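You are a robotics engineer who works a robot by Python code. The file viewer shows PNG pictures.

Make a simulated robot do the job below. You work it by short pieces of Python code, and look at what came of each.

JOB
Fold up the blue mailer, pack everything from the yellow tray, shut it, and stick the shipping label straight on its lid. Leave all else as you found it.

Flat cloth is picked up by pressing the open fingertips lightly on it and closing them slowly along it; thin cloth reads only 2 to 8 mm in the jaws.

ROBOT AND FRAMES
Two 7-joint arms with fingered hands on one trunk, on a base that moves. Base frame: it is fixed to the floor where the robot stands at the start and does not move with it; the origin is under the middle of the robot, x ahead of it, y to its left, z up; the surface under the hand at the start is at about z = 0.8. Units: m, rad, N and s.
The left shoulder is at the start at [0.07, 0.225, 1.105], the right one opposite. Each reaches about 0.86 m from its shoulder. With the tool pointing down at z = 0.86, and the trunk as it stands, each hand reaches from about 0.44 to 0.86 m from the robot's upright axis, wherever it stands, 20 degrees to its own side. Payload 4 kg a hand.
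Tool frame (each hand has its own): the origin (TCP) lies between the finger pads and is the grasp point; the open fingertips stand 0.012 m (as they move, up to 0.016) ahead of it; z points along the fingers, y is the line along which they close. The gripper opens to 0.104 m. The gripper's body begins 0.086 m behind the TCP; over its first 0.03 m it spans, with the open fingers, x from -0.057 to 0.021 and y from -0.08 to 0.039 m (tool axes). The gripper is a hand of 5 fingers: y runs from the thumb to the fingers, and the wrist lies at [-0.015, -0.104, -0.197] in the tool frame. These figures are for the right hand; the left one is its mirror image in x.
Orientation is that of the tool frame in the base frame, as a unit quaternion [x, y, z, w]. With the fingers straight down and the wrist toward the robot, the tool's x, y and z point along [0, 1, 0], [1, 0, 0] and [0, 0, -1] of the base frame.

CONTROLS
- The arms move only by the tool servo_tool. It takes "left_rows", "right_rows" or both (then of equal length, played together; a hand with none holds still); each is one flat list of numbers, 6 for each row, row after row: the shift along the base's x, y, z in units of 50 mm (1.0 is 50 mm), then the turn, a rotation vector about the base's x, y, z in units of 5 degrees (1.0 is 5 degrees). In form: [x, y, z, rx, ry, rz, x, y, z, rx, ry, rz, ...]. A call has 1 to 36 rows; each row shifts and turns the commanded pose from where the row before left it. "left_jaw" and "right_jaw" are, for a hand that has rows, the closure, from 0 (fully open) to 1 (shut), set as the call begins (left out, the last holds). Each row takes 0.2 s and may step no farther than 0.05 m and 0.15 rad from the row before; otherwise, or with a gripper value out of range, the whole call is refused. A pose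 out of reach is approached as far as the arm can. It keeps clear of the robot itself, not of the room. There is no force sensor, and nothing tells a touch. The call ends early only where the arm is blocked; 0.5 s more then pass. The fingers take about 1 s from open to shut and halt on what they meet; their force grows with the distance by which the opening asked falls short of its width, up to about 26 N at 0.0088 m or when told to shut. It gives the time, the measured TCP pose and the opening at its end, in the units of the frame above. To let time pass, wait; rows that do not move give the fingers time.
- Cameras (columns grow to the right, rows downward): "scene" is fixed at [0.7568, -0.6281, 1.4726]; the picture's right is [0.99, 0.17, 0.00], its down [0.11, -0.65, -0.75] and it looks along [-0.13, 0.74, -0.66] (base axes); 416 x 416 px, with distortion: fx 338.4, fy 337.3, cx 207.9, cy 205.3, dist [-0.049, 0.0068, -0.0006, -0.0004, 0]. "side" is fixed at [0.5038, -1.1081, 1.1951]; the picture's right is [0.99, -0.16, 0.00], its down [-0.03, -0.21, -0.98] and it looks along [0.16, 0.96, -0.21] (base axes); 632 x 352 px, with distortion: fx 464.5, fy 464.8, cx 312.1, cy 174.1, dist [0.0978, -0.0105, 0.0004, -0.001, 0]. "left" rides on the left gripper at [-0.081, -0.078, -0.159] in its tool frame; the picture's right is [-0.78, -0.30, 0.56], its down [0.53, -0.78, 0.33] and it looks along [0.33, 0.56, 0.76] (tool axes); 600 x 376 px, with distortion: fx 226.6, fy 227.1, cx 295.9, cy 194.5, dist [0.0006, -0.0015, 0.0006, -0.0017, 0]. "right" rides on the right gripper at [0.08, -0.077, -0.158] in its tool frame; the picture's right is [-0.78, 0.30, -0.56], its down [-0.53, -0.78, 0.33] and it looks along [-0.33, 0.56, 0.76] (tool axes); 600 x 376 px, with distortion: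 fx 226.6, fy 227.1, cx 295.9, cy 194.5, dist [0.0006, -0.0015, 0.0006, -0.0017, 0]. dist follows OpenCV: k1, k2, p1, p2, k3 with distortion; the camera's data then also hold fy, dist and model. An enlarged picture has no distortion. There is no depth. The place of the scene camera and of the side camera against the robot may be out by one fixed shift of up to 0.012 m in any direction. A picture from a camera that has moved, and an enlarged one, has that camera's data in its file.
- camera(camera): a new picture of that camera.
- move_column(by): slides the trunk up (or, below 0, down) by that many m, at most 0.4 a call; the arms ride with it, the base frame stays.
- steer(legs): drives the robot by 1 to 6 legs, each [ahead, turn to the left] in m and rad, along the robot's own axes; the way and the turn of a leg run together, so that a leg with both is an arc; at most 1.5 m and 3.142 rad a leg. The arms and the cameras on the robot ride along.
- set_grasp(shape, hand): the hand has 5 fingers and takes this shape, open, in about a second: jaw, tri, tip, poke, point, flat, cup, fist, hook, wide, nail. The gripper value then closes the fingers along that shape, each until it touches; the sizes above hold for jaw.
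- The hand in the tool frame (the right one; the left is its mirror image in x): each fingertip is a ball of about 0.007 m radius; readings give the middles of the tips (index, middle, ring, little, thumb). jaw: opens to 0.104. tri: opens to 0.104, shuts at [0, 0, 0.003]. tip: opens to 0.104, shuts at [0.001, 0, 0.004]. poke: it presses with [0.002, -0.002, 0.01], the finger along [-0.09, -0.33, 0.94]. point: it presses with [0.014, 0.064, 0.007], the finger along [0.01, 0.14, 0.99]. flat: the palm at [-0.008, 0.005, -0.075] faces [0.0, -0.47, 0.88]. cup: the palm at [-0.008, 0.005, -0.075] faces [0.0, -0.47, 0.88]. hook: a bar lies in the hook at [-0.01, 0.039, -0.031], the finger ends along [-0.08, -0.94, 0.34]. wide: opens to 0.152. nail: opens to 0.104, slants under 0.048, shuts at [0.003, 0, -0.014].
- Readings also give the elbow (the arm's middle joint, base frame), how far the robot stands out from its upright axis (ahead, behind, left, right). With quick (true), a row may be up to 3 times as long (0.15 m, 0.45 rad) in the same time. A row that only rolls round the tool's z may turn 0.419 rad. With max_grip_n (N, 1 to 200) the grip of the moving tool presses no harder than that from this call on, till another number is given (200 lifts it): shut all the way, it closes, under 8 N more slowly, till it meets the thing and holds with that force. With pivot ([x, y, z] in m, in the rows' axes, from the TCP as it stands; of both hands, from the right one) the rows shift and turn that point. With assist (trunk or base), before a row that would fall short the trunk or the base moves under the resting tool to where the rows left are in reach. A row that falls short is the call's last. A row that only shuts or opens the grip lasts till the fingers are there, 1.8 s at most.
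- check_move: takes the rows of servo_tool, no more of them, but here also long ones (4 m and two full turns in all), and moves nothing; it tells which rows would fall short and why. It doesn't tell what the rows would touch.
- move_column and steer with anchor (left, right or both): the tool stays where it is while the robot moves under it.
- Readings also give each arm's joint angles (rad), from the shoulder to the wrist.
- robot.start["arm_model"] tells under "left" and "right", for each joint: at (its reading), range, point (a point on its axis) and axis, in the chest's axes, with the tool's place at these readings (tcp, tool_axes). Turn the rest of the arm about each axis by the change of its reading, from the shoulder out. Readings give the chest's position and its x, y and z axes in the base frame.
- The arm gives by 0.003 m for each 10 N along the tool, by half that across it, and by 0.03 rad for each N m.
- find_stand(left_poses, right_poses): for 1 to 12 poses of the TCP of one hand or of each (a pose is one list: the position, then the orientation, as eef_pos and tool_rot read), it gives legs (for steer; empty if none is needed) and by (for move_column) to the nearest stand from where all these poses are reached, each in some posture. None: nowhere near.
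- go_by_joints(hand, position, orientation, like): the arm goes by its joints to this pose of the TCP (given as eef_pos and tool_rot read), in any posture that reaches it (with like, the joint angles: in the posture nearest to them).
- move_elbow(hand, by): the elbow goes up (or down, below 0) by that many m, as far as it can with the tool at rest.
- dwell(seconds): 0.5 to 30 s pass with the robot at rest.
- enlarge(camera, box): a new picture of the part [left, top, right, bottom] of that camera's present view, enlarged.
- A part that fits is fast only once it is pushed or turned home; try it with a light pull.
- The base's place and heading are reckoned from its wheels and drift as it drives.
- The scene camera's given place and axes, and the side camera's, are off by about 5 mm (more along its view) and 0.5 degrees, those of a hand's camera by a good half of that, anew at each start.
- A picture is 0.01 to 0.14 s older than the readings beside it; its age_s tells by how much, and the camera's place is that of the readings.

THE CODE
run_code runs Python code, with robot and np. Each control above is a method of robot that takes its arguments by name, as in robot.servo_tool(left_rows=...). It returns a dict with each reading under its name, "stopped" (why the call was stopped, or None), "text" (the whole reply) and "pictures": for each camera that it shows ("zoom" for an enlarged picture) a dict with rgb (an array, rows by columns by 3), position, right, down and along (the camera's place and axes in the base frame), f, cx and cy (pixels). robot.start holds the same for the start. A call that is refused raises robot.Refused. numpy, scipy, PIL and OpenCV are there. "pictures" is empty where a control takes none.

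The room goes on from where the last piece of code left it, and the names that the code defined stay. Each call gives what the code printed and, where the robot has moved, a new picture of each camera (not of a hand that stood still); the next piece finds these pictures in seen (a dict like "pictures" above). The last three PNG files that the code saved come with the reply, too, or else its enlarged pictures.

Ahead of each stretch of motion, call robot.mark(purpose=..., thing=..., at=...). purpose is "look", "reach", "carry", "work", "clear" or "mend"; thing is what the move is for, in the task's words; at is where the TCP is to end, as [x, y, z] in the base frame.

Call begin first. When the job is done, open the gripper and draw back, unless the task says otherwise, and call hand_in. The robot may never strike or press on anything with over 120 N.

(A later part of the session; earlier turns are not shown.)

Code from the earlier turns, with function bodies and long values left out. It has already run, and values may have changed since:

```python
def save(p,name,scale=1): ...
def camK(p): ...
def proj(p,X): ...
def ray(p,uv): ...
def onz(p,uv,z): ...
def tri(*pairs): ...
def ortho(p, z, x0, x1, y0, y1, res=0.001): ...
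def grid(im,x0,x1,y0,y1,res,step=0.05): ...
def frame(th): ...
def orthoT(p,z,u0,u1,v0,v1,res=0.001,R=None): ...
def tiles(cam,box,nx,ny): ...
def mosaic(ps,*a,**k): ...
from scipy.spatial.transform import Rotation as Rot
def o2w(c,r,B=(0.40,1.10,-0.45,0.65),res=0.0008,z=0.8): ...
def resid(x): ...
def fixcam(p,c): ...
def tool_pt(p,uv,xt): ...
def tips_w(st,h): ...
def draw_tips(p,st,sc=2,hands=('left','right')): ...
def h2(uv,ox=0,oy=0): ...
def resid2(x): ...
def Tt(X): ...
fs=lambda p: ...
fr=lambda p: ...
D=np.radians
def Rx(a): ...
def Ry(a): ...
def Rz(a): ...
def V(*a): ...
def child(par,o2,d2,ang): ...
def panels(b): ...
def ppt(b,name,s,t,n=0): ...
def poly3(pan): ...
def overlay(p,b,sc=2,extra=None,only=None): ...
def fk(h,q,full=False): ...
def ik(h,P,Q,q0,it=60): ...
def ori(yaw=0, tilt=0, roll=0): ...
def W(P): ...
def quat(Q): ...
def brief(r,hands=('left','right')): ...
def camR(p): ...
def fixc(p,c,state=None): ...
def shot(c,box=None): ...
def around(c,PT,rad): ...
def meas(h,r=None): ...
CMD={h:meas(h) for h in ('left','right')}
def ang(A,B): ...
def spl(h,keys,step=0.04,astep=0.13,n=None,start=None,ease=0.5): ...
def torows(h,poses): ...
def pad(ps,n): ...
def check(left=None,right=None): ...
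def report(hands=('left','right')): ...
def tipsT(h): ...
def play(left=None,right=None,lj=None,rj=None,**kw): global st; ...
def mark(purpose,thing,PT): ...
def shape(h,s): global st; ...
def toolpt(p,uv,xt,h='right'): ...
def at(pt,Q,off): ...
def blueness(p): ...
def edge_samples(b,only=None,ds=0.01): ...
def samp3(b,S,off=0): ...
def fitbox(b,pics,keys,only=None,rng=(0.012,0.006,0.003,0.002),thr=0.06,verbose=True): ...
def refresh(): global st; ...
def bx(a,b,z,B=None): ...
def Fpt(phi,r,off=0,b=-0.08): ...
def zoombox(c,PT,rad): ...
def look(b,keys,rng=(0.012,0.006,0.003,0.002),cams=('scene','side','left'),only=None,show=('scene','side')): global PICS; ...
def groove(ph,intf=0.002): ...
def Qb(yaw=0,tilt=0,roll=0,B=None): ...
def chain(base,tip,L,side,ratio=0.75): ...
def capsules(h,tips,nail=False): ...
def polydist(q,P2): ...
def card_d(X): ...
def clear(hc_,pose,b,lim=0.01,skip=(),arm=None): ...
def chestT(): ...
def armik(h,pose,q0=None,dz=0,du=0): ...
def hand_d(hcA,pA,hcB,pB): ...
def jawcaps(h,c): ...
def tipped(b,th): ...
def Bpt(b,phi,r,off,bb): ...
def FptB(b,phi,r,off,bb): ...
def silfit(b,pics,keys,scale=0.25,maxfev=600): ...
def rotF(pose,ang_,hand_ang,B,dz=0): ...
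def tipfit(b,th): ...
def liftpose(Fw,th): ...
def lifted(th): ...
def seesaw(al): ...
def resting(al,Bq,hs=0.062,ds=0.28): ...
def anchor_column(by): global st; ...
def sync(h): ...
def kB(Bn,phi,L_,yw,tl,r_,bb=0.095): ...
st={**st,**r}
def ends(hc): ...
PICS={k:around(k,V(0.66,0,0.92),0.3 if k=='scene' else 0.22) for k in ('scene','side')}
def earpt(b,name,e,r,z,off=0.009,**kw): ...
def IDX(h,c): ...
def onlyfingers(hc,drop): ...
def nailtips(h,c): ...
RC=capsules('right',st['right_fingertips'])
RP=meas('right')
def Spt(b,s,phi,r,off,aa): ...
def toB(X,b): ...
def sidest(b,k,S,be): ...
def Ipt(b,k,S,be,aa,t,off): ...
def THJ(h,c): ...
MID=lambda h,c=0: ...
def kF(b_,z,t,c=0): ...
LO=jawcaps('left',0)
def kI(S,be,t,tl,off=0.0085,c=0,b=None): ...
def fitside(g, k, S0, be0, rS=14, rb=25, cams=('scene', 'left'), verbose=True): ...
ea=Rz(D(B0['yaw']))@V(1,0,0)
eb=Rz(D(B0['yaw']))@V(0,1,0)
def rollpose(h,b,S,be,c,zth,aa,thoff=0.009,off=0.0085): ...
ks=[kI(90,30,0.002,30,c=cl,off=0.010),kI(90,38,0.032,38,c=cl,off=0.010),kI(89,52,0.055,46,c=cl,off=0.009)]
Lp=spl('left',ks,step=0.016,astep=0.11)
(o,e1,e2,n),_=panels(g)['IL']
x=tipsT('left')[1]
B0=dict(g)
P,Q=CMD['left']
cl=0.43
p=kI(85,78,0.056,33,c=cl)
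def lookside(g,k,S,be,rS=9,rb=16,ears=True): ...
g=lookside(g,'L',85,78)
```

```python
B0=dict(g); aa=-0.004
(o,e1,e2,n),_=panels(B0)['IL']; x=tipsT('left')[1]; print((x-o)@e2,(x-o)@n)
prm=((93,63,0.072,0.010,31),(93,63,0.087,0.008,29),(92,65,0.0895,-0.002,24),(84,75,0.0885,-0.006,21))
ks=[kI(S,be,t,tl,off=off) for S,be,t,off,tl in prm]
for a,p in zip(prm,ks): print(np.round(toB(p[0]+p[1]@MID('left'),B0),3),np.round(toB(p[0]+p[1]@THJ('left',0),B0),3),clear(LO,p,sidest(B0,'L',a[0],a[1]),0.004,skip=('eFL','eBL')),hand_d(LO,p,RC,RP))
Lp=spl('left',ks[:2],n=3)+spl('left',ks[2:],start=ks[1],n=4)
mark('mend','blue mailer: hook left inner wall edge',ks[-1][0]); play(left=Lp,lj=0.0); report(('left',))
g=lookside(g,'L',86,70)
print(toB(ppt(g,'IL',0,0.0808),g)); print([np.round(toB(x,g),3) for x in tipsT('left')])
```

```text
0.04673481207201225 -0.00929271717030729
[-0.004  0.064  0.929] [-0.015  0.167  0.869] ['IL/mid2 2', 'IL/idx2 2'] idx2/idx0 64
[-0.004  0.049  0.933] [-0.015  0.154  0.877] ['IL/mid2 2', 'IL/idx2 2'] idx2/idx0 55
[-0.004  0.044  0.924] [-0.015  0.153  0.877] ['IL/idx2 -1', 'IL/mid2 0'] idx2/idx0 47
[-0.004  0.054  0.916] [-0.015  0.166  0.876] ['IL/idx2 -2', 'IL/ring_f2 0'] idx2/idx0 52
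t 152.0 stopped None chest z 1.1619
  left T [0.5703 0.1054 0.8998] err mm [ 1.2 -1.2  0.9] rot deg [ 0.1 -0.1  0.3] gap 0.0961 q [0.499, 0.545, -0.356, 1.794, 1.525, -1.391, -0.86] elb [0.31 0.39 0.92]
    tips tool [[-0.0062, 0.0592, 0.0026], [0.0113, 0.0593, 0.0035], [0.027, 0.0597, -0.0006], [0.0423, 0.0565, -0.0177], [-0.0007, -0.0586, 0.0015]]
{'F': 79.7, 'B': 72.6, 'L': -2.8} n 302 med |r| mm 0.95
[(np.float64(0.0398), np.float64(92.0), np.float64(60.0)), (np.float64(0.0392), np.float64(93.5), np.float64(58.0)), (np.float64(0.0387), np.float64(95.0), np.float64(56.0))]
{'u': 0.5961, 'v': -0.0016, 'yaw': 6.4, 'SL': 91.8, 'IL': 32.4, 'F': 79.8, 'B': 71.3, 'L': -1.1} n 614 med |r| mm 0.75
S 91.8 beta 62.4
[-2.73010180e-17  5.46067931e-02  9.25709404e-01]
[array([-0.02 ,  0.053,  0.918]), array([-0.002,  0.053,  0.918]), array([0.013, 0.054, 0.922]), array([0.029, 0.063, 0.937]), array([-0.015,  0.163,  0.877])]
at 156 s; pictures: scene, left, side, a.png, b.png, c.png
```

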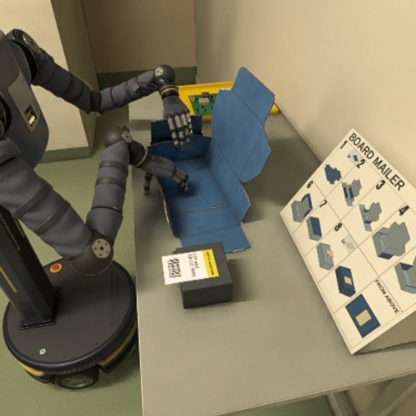

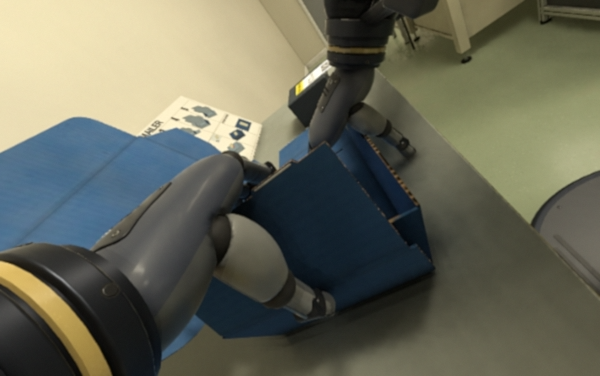

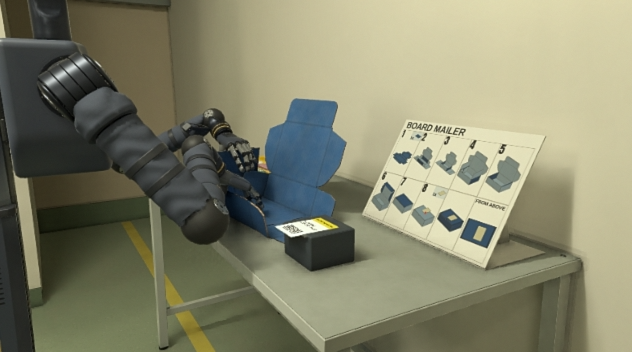

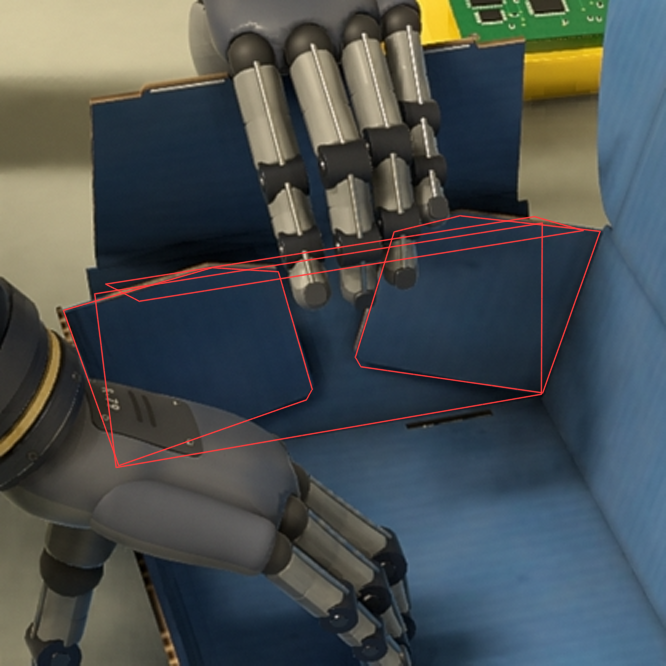

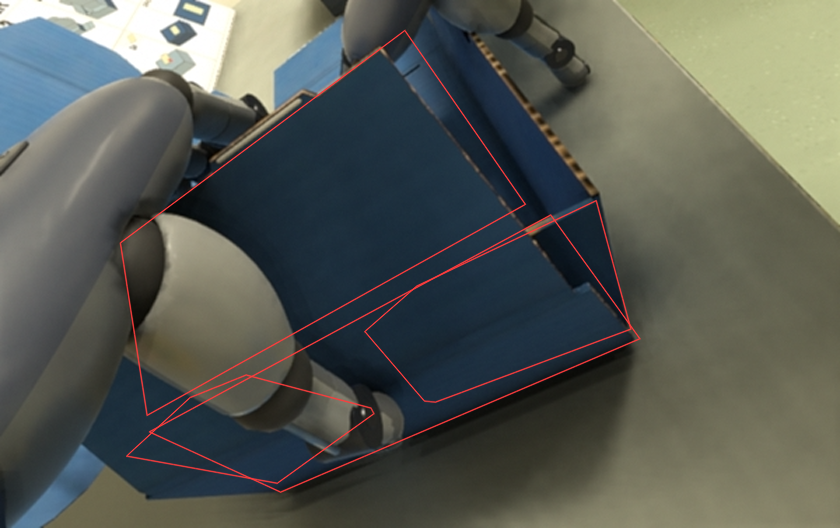

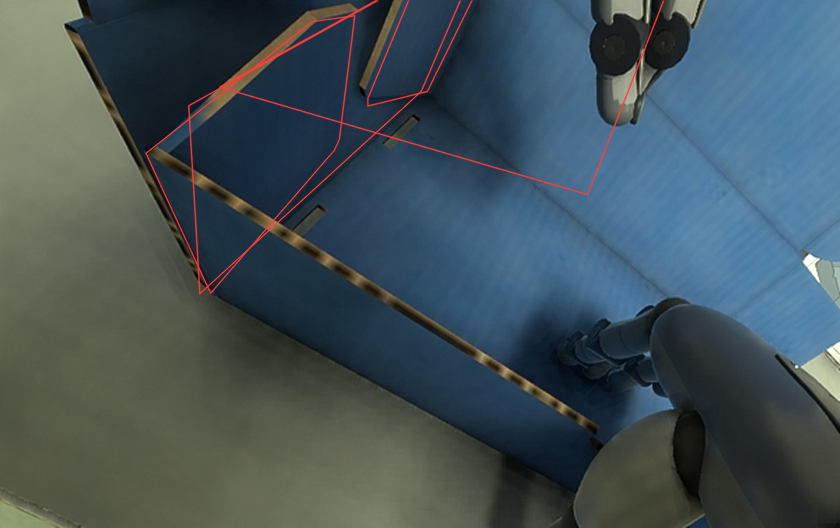

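```python
g=sidest(g,'L',75,32); g.update(eFL=84,eBL=86)
g=look(g,['F','B','L'],cams=('scene','side','left','right'),show=(),rng=(0.004,),only=('F','B','L','T','dR','dL'))
g=fitside(g,'L',74,34,rS=12,rb=22,cams=('scene','left','right'))
g=look(g,['SL','IL','F','B','L','eFL','eBL'],cams=('scene','side','left','right'),show=(),rng=(0.003,0.002))
save(overlay(around('scene',bx(0,0.11,0.88,g),0.14),g,1.6,only=('SL','IL','eFL','eBL')),'a.png')
print(g['SL'],g['bL']+g['IL'],toB(ppt(g,'IL',0,0.0808),g)); print(clear(capsules('left',st['left_fingertips']),meas('left'),g,0.008))
RC=capsules('right',st['right_fingertips']); RP=meas('right'); print('R',clear(RC,RP,g,0.012))
tipR=np.array(st['right_fingertips'][1]); Xr=RP[0]+RP[1]@tipR
for dt in (0,-4,-8,-12,-16):
    Qn=Rot.from_rotvec(eb*D(-dt)).as_matrix()@RP[1]; p=at(Xr,Qn,tipR)
    print(dt,[(F,[c for c in clear(RC,p,dict(g,F=F),0.02) if c.startswith('F/')][:1]) for F in (80,85,90,94)],np.round(armik('right',p)[0],2))
```

```text
{'F': 80.2, 'B': 72.0, 'L': -2.2} n 292 med |r| mm 0.88
[(np.float64(0.0417), np.float64(74.0), np.float64(34.0)), (np.float64(0.0414), np.float64(74.0), np.float64(36.0)), (np.float64(0.0402), np.float64(72.5), np.float64(38.0))]
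{'SL': 74.0, 'IL': 15.8, 'F': 81.1, 'B': 71.3, 'L': -1.2, 'eFL': 87.8, 'eBL': 85.6} n 628 med |r| mm 0.77
73.95648200341691 32.81296023227371 [-1.05094784e-16  1.33153991e-01  9.65710787e-01]
['SL/th2 -2', 'bL/th2 -2', 'bL/th1 3', 'IL/th2 -1', 'IL/th1 1']
R ['floor/mid2 1', 'floor/idx2 1', 'F/th0 1', 'table/th2 3', 'table/mid2 4']
0 [(80, ['F/th0 -0']), (85, ['F/th0 6']), (90, ['F/palm 8']), (94, ['F/palm 6'])] [ 0.68  0.44 -1.22  2.13  0.17 -1.67  1.21]
-4 [(80, ['F/th0 -3']), (85, ['F/th0 3']), (90, ['F/th0 10']), (94, ['F/palm 12'])] [ 0.82  0.46 -1.3   2.11  0.34 -1.66  1.3 ]
-8 [(80, ['F/th0 -6']), (85, ['F/th0 1']), (90, ['F/th0 7']), (94, ['F/th0 12'])] [ 0.95  0.47 -1.38  2.07  0.5  -1.64  1.36]
-12 [(80, ['F/th0 -7']), (85, ['F/th0 -2']), (90, ['F/th0 4']), (94, ['F/th0 10'])] [ 1.05  0.47 -1.44  2.04  0.65 -1.6   1.4 ]
-16 [(80, ['F/th0 -7']), (85, ['F/th0 -3']), (90, ['F/th0 2']), (94, ['F/th0 7'])] [ 1.14  0.46 -1.48  1.99  0.78 -1.57  1.4 ]
at 160 s; pictures: a.png
```

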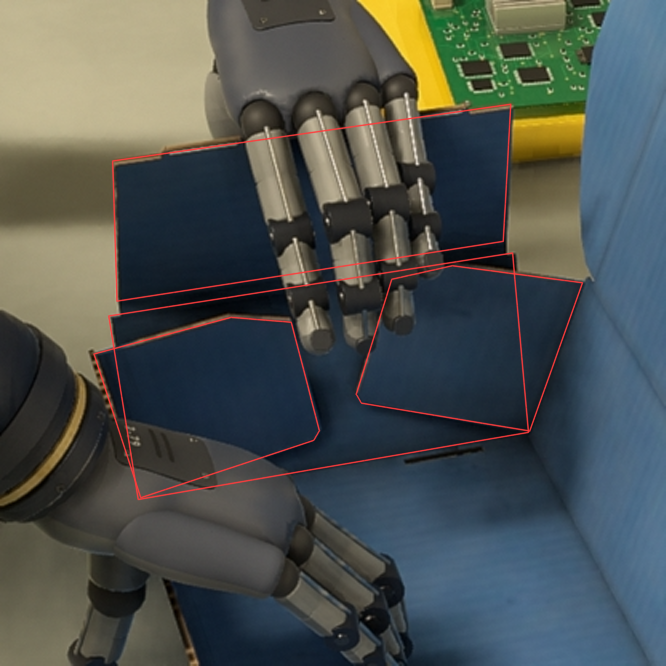

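```python
B0=dict(g)
def kT(b_,z,tl,c,b=None,h='left'):
    s=1 if h=='left' else -1; return at(bx(aa-0.011,s*b_,z,b or B0),Qb(-90*s,tl,0,b or B0),THJ(h,c))
prm=((0.161,0.876,36,76),(0.158,0.876,52,78),(0.152,0.875,64,83),(0.147,0.874,69,87))
ks=[kT(b_,z,tl,0) for b_,z,tl,S in prm]
for a,p in zip(prm,ks):
    q,er,arm=armik('left',p); print(np.round(toB(p[0]+p[1]@MID('left'),B0),3),clear(LO,p,sidest(B0,'L',a[3],32),0.012,skip=('eFL','eBL'),arm=arm),np.round(q,2),np.round(arm,2).tolist())
Lp=spl('left',ks,step=0.025,astep=0.12)
P,Q=CMD['right']; Xr=P+Q@tipR; pr=at(Xr+0.015*ea,Rot.from_rotvec(eb*D(3)).as_matrix()@Q,tipR)
Rp=spl('right',[pr],n=4)
if check(left=Lp,right=Rp):
    mark('mend','blue mailer: fingers back over left inner wall',ks[-1][0]); play(left=Lp,right=Rp); report()
    g=dict(B0); g.update(F=88,eFL=90,eBL=90); g=lookside(g,'L',87,32)
    print(toB(ppt(g,'IL',0,0.0808),g)); print([np.round(toB(x,g),3) for x in tipsT('left')])
```

```text
[-0.004  0.064  0.944] ['SL/th2 -0', 'SL/th1 10', 'bL/th2 0', 'bL/th1 6', 'IL/th2 2', 'IL/th1 6'] [ 0.41  0.58 -0.3   1.73  1.8  -1.26 -1.06] [[0.28, 0.4, 0.91], [0.56, 0.31, 1.01]]
[-0.004  0.083  0.969] ['SL/th2 -1', 'bL/th2 1', 'bL/th1 10', 'IL/th2 5', 'IL/idx1 6'] [ 0.3   0.44 -0.1   1.64  1.96 -1.36 -1.24] [[0.26, 0.37, 0.88], [0.56, 0.34, 0.96]]
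[-0.004  0.098  0.981] ['SL/th2 0', 'bL/th2 4', 'IL/th2 9', 'IL/idx2 10'] [ 0.26  0.33  0.02  1.55  2.06 -1.44 -1.35] [[0.25, 0.33, 0.87], [0.56, 0.35, 0.92]]
[-0.004  0.102  0.984] ['SL/th2 1', 'bL/th2 5', 'IL/th2 11'] [ 0.25  0.28  0.05  1.5   2.1  -1.48 -1.39] [[0.25, 0.32, 0.86], [0.56, 0.35, 0.9]]
check(8 rows): every row is in reach
t 165.1 stopped None chest z 1.1619
  left T [0.568  0.1228 0.9314] err mm [ 1.  -0.5  0.7] rot deg [0.3 0.1 0.3] gap 0.0938 q [0.25, 0.312, 0.01, 1.511, 2.131, -1.438, -1.401] elb [0.25 0.33 0.86]
    tips tool [[-0.0062, 0.0592, 0.0026], [0.0113, 0.0593, 0.0035], [0.027, 0.0597, -0.0006], [0.0423, 0.0565, -0.0177], [-0.0018, -0.056, 0.0025]]
  right T [ 0.5319 -0.0234  0.8137] err mm [1.7 1.9 7.2] rot deg [ 0.4 -2.6 -0.1] gap 0.0991 q [0.63, 0.377, -1.093, 2.065, 0.206, -1.681, 1.079] elb [ 0.35 -0.33  0.91]
    tips tool [[0.0059, 0.0566, 0.0042], [-0.0108, 0.0652, 0.0019], [-0.0282, 0.0588, 0.0007], [-0.0436, 0.0577, -0.0205], [0.0003, -0.0628, -0.0008]]
{'F': 92.6, 'B': 71.0, 'L': -1.4} n 318 med |r| mm 1.03
[(np.float64(0.0478), np.float64(88.5), np.float64(30.0)), (np.float64(0.0454), np.float64(87.0), np.float64(30.0)), (np.float64(0.0453), np.float64(87.0), np.float64(34.0))]
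{'u': 0.597, 'v': -0.0024, 'yaw': 6.3, 'SL': 86.0, 'IL': 17.7, 'F': 91.0, 'B': 71.8, 'L': -2.2} n 670 med |r| mm 0.76
S 86.0 beta 32.7
[-5.02834642e-17  9.93966901e-02  9.62183663e-01]
[array([-0.021,  0.104,  0.986]), array([-0.004,  0.103,  0.985]), array([0.012, 0.107, 0.987]), array([0.027, 0.124, 0.99 ]), array([-0.017,  0.146,  0.878])]
at 169 s; pictures: scene, right, left, side, a.png, b.png, c.png
```

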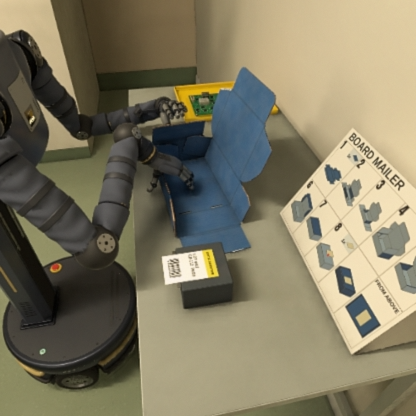

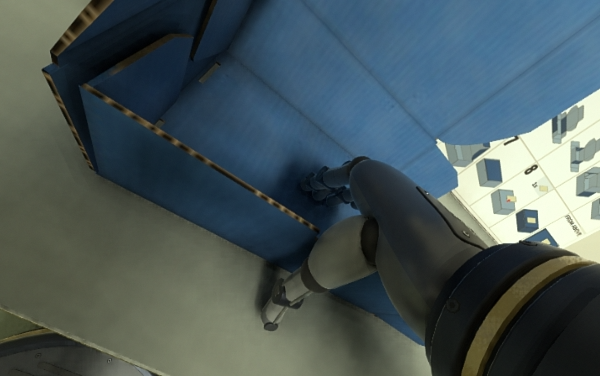

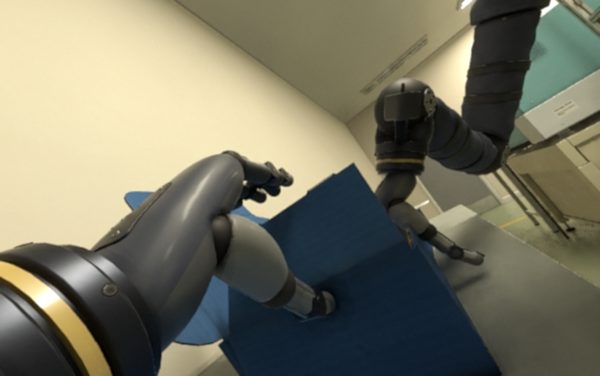

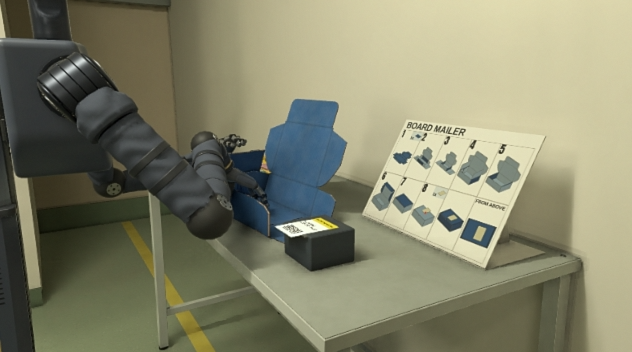

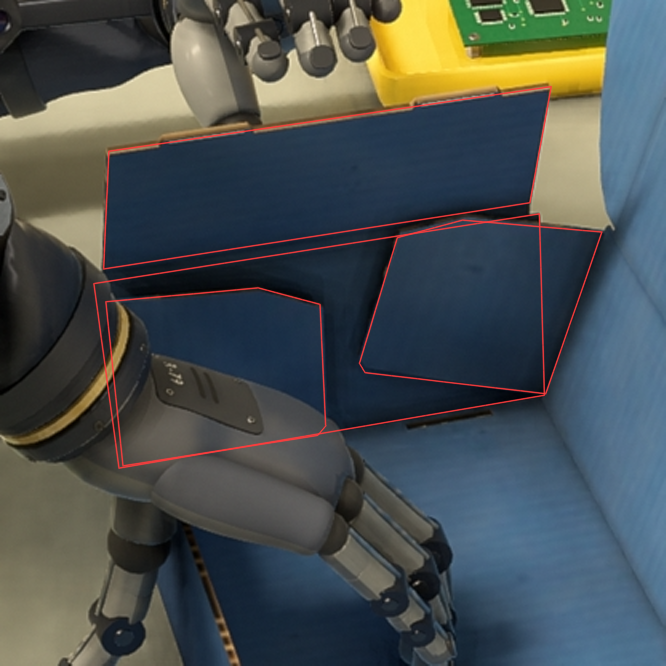

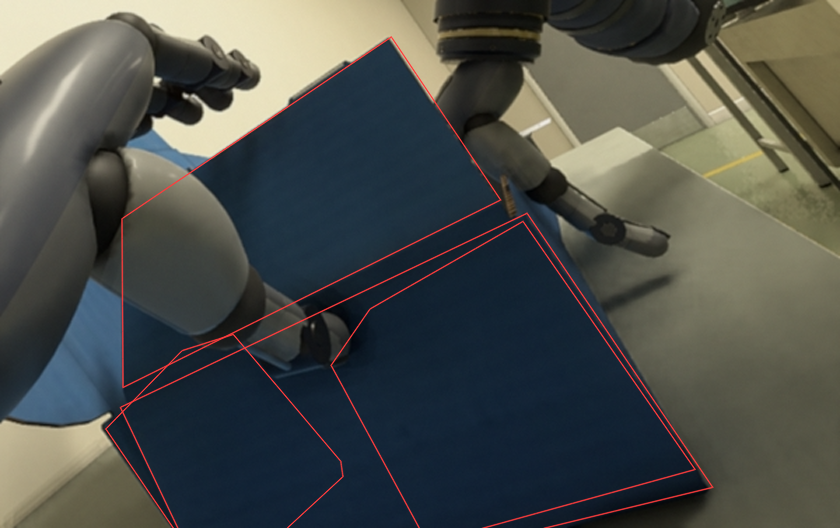

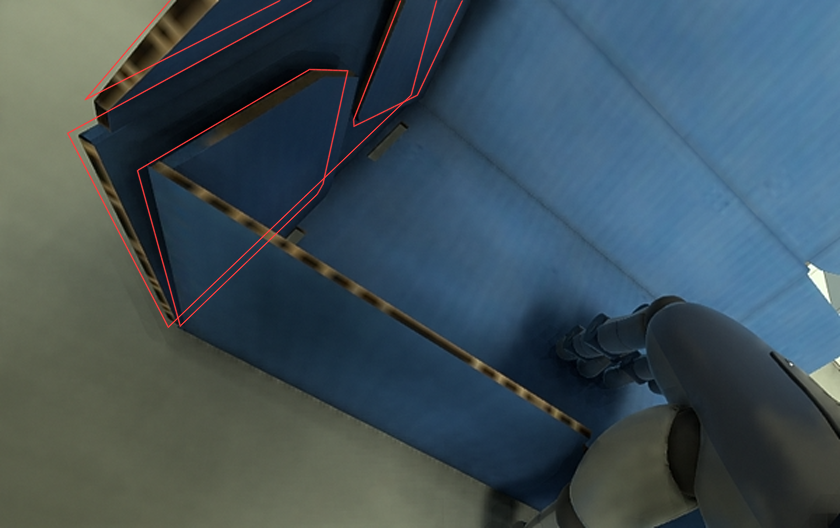

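```python
B0=dict(g); cl=0.3; LJ=jawcaps('left',cl)
ks=[kT(0.147,0.874,68,cl)]; bes=[33]
for be,z in ((42,0.874),(58,0.873),(78,0.871),(98,0.866)):
    p,t,tl=rollpose('left',B0,87.5,be,cl,z,aa); ks.append(p); bes.append(be); print(be,round(t,4),round(tl,1))
for p,be in zip(ks,bes): print(be,np.round(toB(p[0]+p[1]@MID('left',cl),B0),3),np.round(toB(p[0]+p[1]@THJ('left',cl),B0),3),clear(LJ,p,sidest(B0,'L',87.5,be),0.004),hand_d(LJ,p,RC,RP))
Lp=spl('left',ks[:1],n=3)+spl('left',ks[1:],start=ks[0],step=0.014,astep=0.10)
P,Q=CMD['right']; Rp=[(P-0.0035*ea,Q)]
if check(left=Lp,right=Rp):
    mark('work','blue mailer: roll left inner wall over',ks[-1][0]); play(left=Lp,right=Rp,lj=cl); report()
    g=dict(B0); g.update(F=89,B=80); g=lookside(g,'L',88,96)
    print(toB(ppt(g,'IL',0,0.0808),g)); print([np.round(toB(x,g),3) for x in tipsT('left')])
```

```text
42 0.0668 59.1
58 0.0664 46.8
78 0.0675 31.7
98 0.0706 18.0
33 [-0.004  0.113  0.955] [-0.015  0.147  0.874] ['SL/th2 1', 'IL/mid2 4'] idx2/idx0 118
42 [-0.004  0.099  0.948] [-0.015  0.146  0.874] ['SL/th2 0', 'IL/mid2 0', 'IL/idx2 1'] idx2/idx0 104
58 [-0.004  0.084  0.935] [-0.015  0.146  0.873] ['SL/th2 0', 'IL/mid2 -0', 'IL/idx2 1'] idx2/idx0 86
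78 [-0.004  0.07   0.915] [-0.015  0.146  0.871] ['SL/th2 -0', 'IL/mid2 0', 'IL/idx2 1'] idx2/idx0 67
98 [-0.004  0.061  0.891] [-0.015  0.145  0.866] ['SL/th2 -0', 'IL/mid2 -0', 'IL/idx2 1'] idx2/idx0 56
check(13 rows): every row is in reach
t 173.6 stopped None chest z 1.162
  left T [0.5712 0.0987 0.8837] err mm [ 0.5 -0.5  2.2] rot deg [-0.2 -0.5  0.3] gap 0.0735 q [0.508, 0.524, -0.398, 1.782, 1.464, -1.388, -0.855] elb [0.31 0.39 0.92]
    tips tool [[-0.006, 0.0437, 0.0034], [0.0111, 0.0422, 0.0038], [0.027, 0.0456, -0.0006], [0.0422, 0.0461, -0.0143], [0.0003, -0.0448, 0.0027]]
  right T [ 0.5309 -0.0239  0.8153] err mm [4.2 1.7 8.8] rot deg [ 0.2 -2.9 -0.5] gap 0.1018 q [0.628, 0.379, -1.094, 2.072, 0.195, -1.688, 1.084] elb [ 0.35 -0.33  0.92]
    tips tool [[0.0058, 0.0591, 0.0032], [-0.011, 0.0601, 0.0038], [-0.0282, 0.0588, 0.0007], [-0.0436, 0.0577, -0.0205], [0.0003, -0.0628, -0.0008]]
{'F': 89.8, 'B': 81.6, 'L': -4.0} n 300 med |r| mm 0.72
[(np.float64(0.0484), np.float64(92.5), np.float64(92.0)), (np.float64(0.0474), np.float64(89.5), np.float64(92.0)), (np.float64(0.0474), np.float64(94.0), np.float64(90.0))]
{'u': 0.5964, 'v': -0.0029, 'yaw': 6.5, 'SL': 91.6, 'IL': 46.6, 'F': 89.8, 'B': 80.6, 'L': -2.7} n 646 med |r| mm 0.69
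S 91.6 beta 92.6
[4.18809604e-17 4.57358696e-02 8.83506357e-01]
[array([-0.02 ,  0.061,  0.894]), array([-0.002,  0.062,  0.893]), array([0.013, 0.061, 0.899]), array([0.028, 0.064, 0.912]), array([-0.013,  0.145,  0.867])]
at 174 s; pictures: scene, left, side, a.png, b.png, c.png
```

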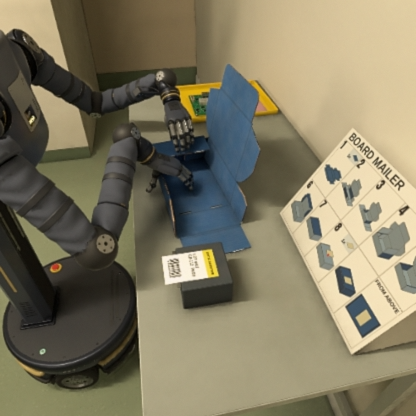

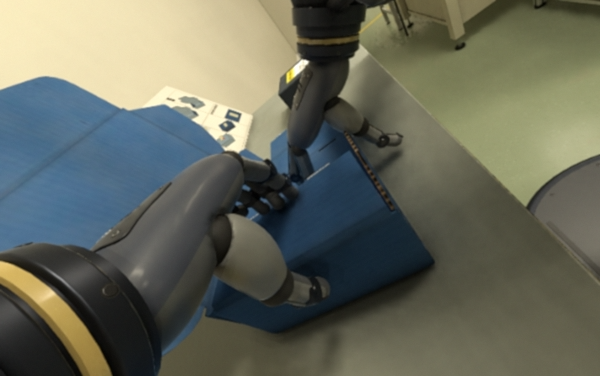

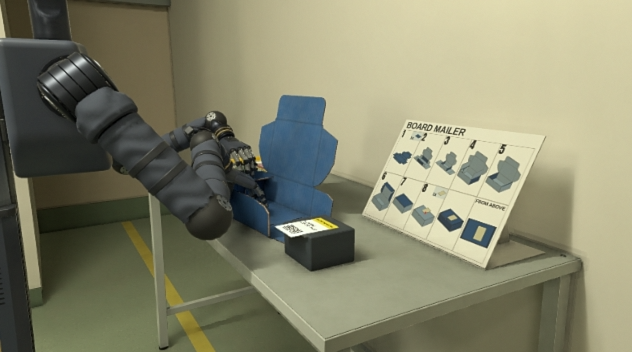

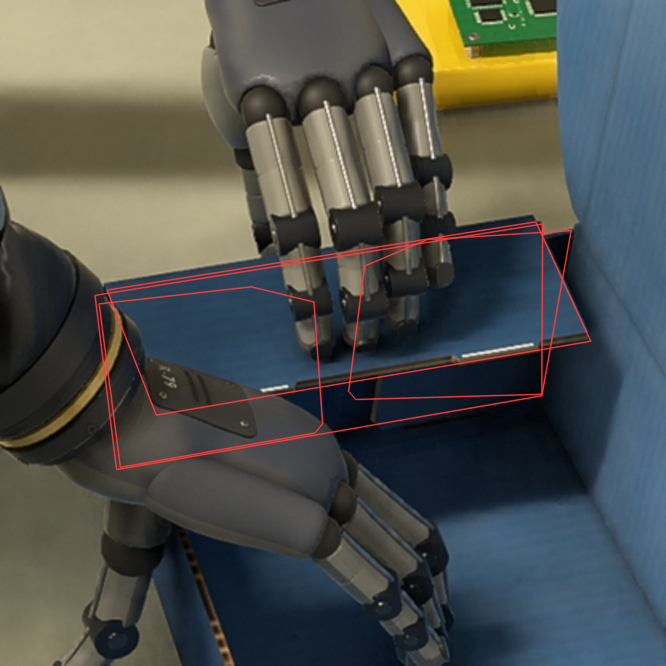

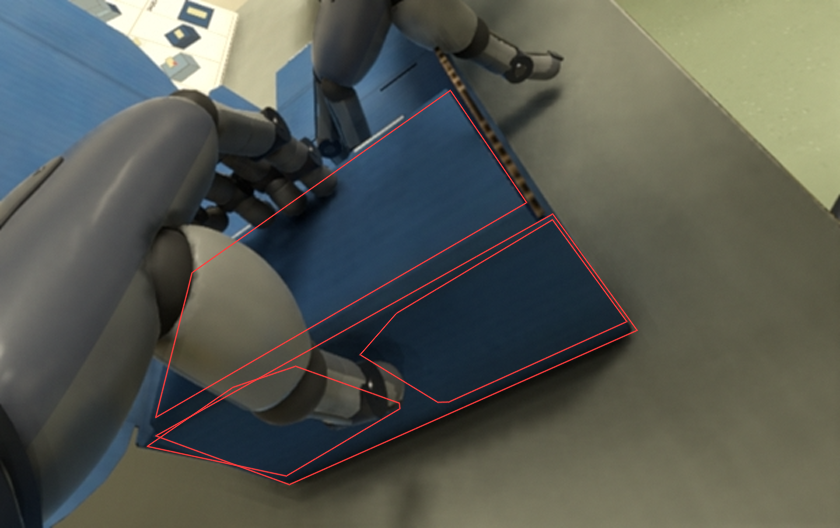

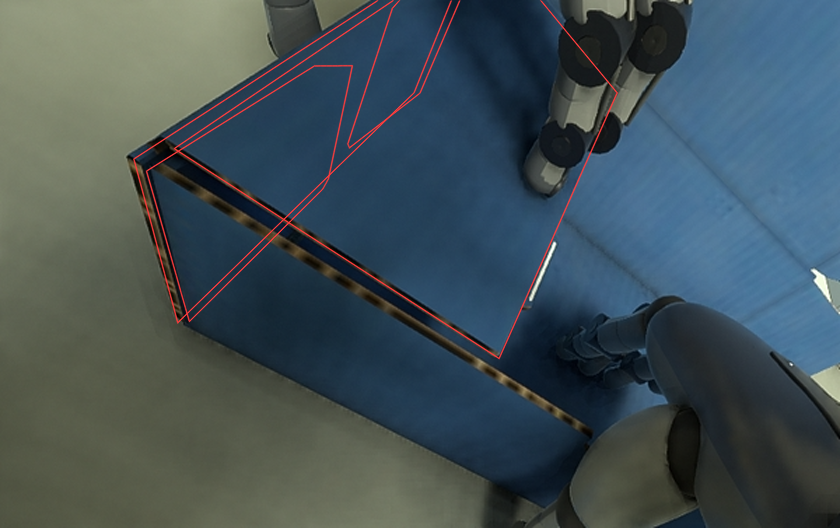

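```python
B0=dict(g); cl=0.42; LJ=jawcaps('left',cl); ks=[]
for be,z in ((104,0.863),(120,0.854)):
    p,t,tl=rollpose('left',B0,88,be,cl,z,aa); ks.append(p); print(be,round(t,4),round(tl,1),np.round(toB(p[0]+p[1]@MID('left',cl),B0),3))
mark('work','blue mailer: roll left inner wall down',ks[-1][0]); play(left=spl('left',ks,n=5),lj=cl); report(('left',))
g=dict(B0); g.update(B=87); g=lookside(g,'L',89,118)
print(toB(ppt(g,'IL',0,0.0808),g)); print([np.round(toB(x,g),3) for x in tipsT('left')])
```

```text
104 0.058 18.8 [-0.004  0.073  0.885]
120 0.0644 10.4 [-0.004  0.07   0.866]
t 175.0 stopped None chest z 1.1615
  left T [0.5713 0.1012 0.8849] err mm [ 1.9 -0.8 22. ] rot deg [-3.7 -1.2  0.4] gap 0.0612 q [0.543, 0.531, -0.438, 1.791, 1.414, -1.41, -0.805] elb [0.32 0.39 0.92]
    tips tool [[-0.0059, 0.0426, 0.0023], [0.0111, 0.0463, 0.0031], [0.0272, 0.0372, 0.0], [0.0422, 0.0369, -0.0126], [-0.0005, -0.033, 0.0034]]
{'F': 90.8, 'B': 81.3, 'L': -2.8} n 306 med |r| mm 0.96
[(np.float64(0.0417), np.float64(87.5), np.float64(104.0)), (np.float64(0.0412), np.float64(86.0), np.float64(106.0)), (np.float64(0.0411), np.float64(89.0), np.float64(102.0))]
{'u': 0.5963, 'v': -0.0026, 'yaw': 6.6, 'SL': 86.9, 'IL': 51.4, 'F': 89.2, 'B': 81.0, 'L': -2.4} n 617 med |r| mm 0.69
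S 86.9 beta 103.4
[-7.34762914e-18  5.35763897e-02  8.74760188e-01]
[array([-0.019,  0.064,  0.893]), array([-0.002,  0.06 ,  0.893]), array([0.014, 0.07 , 0.894]), array([0.029, 0.074, 0.907]), array([-0.014,  0.137,  0.874])]
at 175 s; pictures: scene, left, side, a.png, b.png, c.png
```

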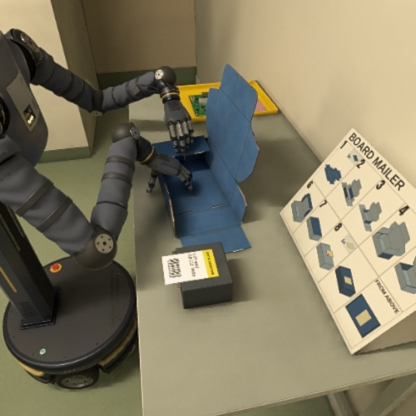

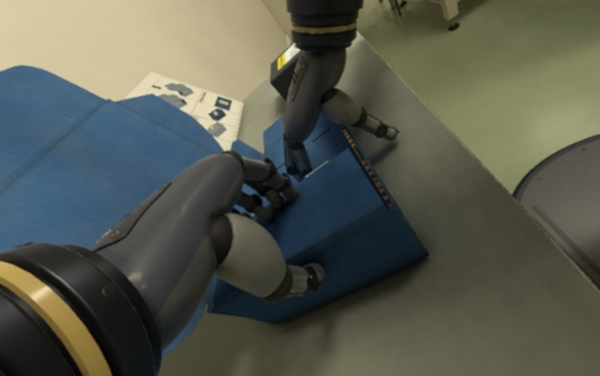

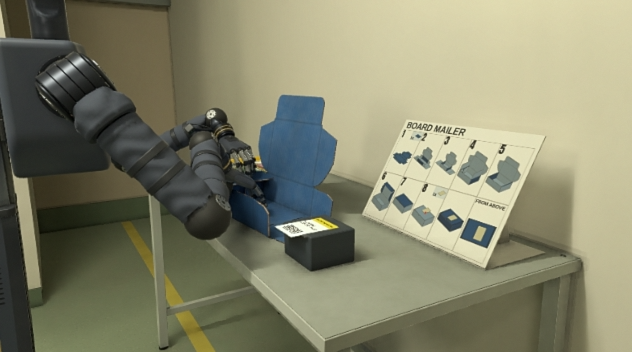

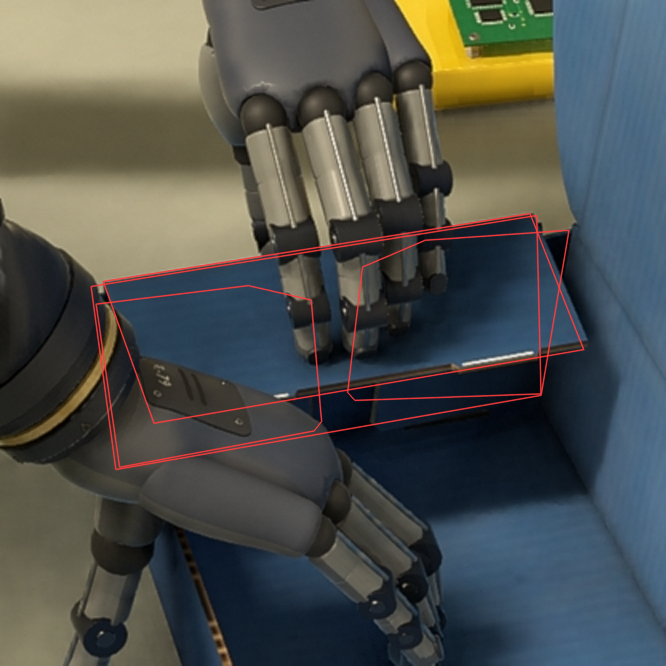

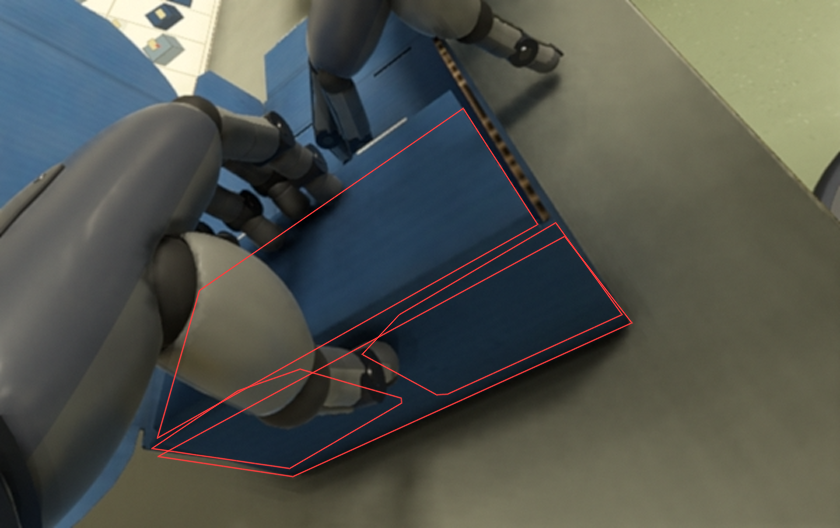

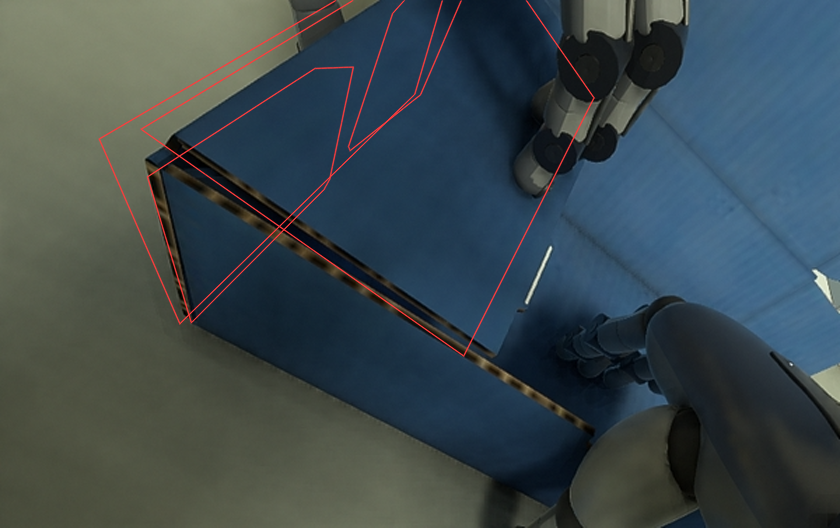

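```python
cl=0.3
p1=at(bx(aa,0.062,0.884,B0),Qb(-90,15,0,B0),MID('left',cl)); p2=at(bx(aa,0.073,0.885,B0),Qb(-90,15,0,B0),MID('left',cl))
mark('mend','blue mailer: free back left ear',p2[0])
play(left=[p1]+spl('left',[p2],start=p1,n=3),lj=cl); report(('left',))
g=dict(B0); g.update(B=84); g=lookside(g,'L',88,98,rb=12)
print(toB(ppt(g,'IL',0,0.0808),g)); print([np.round(toB(x,g),3) for x in tipsT('left')])
```

```text
t 176.3 stopped None chest z 1.1627
  left T [0.5693 0.1072 0.882 ] err mm [ 1.  -3.5  4.4] rot deg [-0.5 -0.4  0.3] gap 0.076 q [0.52, 0.548, -0.41, 1.791, 1.45, -1.405, -0.833] elb [0.31 0.39 0.92]
    tips tool [[-0.0062, 0.0459, 0.0042], [0.0103, 0.0503, 0.0037], [0.0276, 0.0439, 0.0002], [0.0419, 0.044, -0.0128], [-0.0006, -0.0456, 0.0031]]
{'F': 91.6, 'B': 80.5, 'L': -1.8} n 313 med |r| mm 1.09
[(np.float64(0.0511), np.float64(83.5), np.float64(104.0)), (np.float64(0.0502), np.float64(85.0), np.float64(100.0)), (np.float64(0.0498), np.float64(86.5), np.float64(98.0))]
{'u': 0.5962, 'v': -0.002, 'yaw': 6.6, 'SL': 86.2, 'IL': 48.1, 'F': 89.9, 'B': 80.6, 'L': -2.0} n 623 med |r| mm 0.74
S 86.2 beta 100.1
[-5.87012699e-17  5.37751313e-02  8.80353686e-01]
[array([-0.02 ,  0.066,  0.89 ]), array([-0.004,  0.062,  0.892]), array([0.014, 0.069, 0.894]), array([0.028, 0.073, 0.906]), array([-0.015,  0.155,  0.867])]
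at 176 s; pictures: scene, left, side, a.png, b.png, c.png
```

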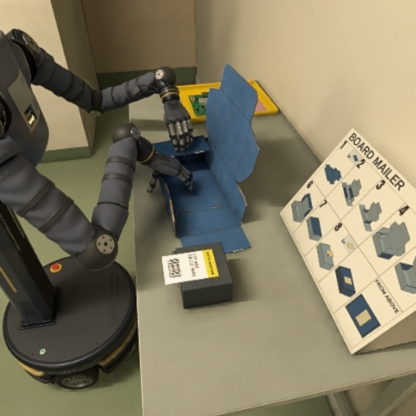

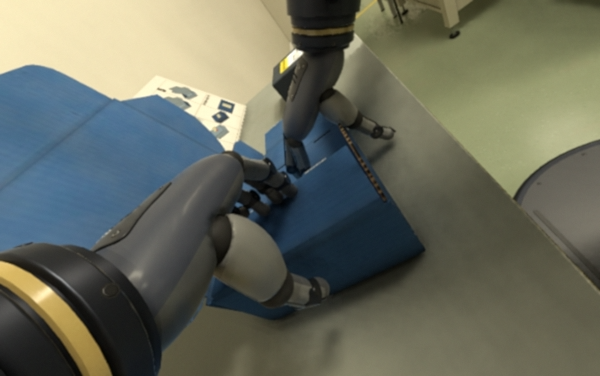

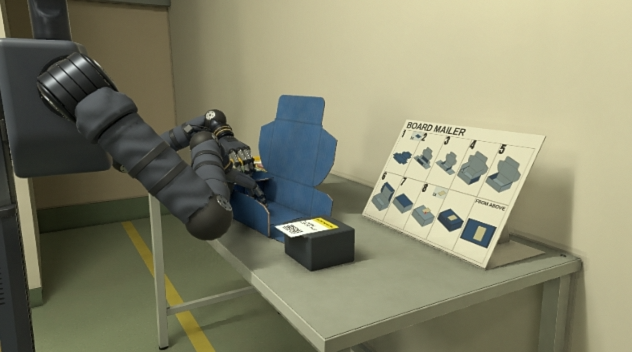

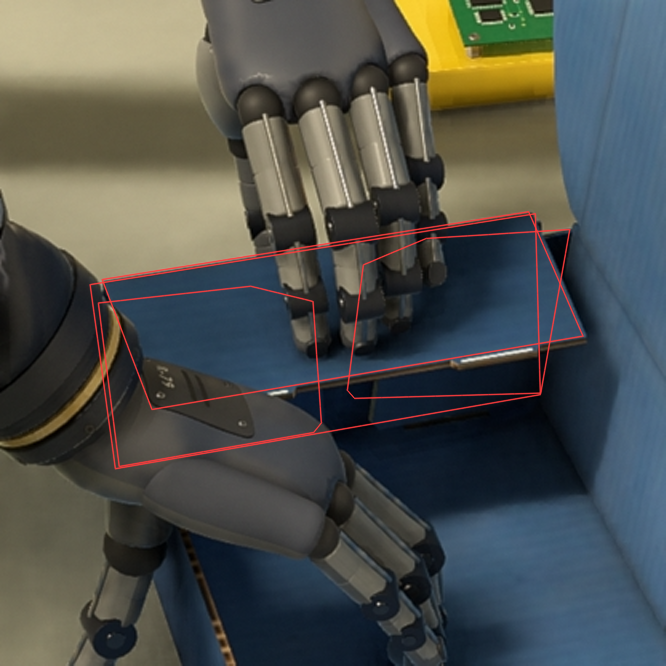

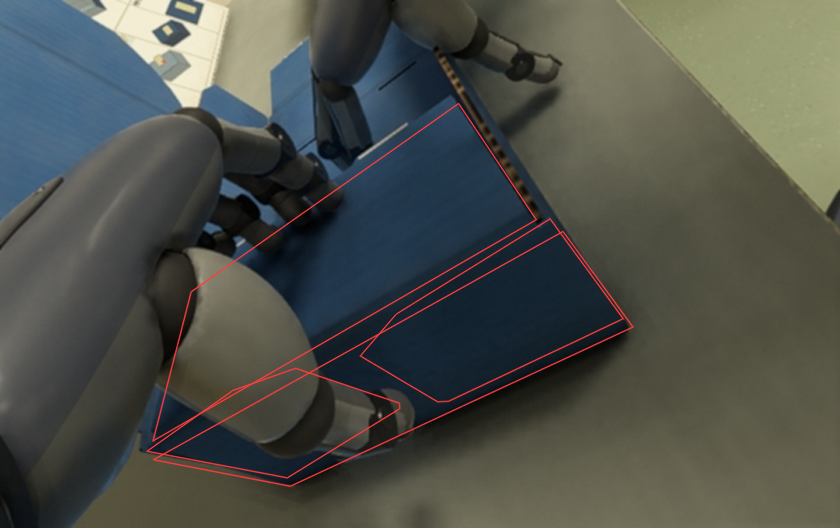

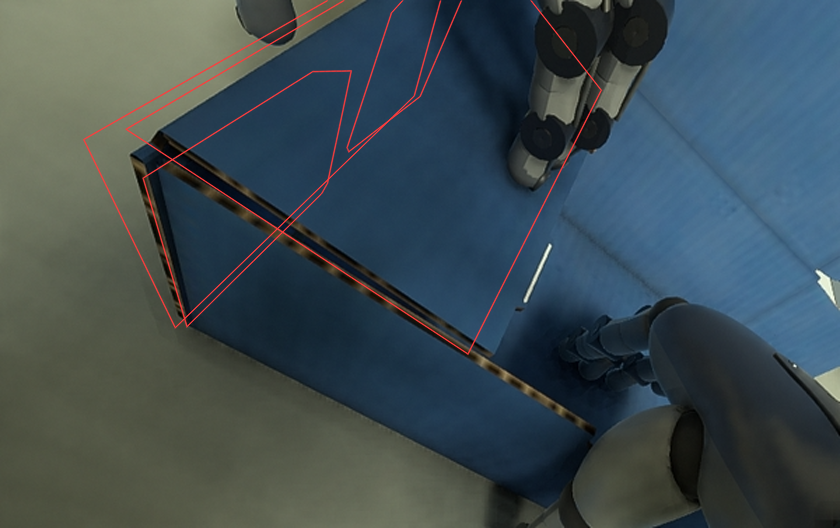

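```python
g=sidest(g,'L',91,93); g.update(eBL=106,eFL=90)
g=look(g,['SL','IL','F','B'],cams=('scene','side','left','right'),show=(),rng=(0.002,))
p=around('scene',bx(0.055,0.11,0.855,g),0.075); im=p['rgb'].astype(float); p['rgb']=np.clip((im/255)**0.6*300,0,255).astype(np.uint8)
save(np.hstack([overlay(p,g,1.6,only=('x',)),overlay(p,g,1.6,only=('SL','IL','eBL','B'))]),'a.png')
p=around('side',bx(0.04,0.11,0.86,g),0.05); im=p['rgb'].astype(float); p['rgb']=np.clip((im/255)**0.6*300,0,255).astype(np.uint8)
save(np.vstack([overlay(p,g,1.5,only=('x',)),overlay(p,g,1.5,only=('SL','IL','eBL','B'))]),'b.png')
p=around('left',bx(0.09,0.13,0.86,g),0.04); im=p['rgb'].astype(float); p['rgb']=np.clip((im/255)**0.6*300,0,255).astype(np.uint8)
save(np.vstack([overlay(p,g,1.5,only=('x',)),overlay(p,g,1.5,only=('SL','IL','eBL','B'))]),'c.png')
```

```text
{'SL': 90.4, 'IL': 47.2, 'F': 89.9, 'B': 80.6} n 633 med |r| mm 0.76
at 176 s; pictures: a.png, b.png, c.png
```

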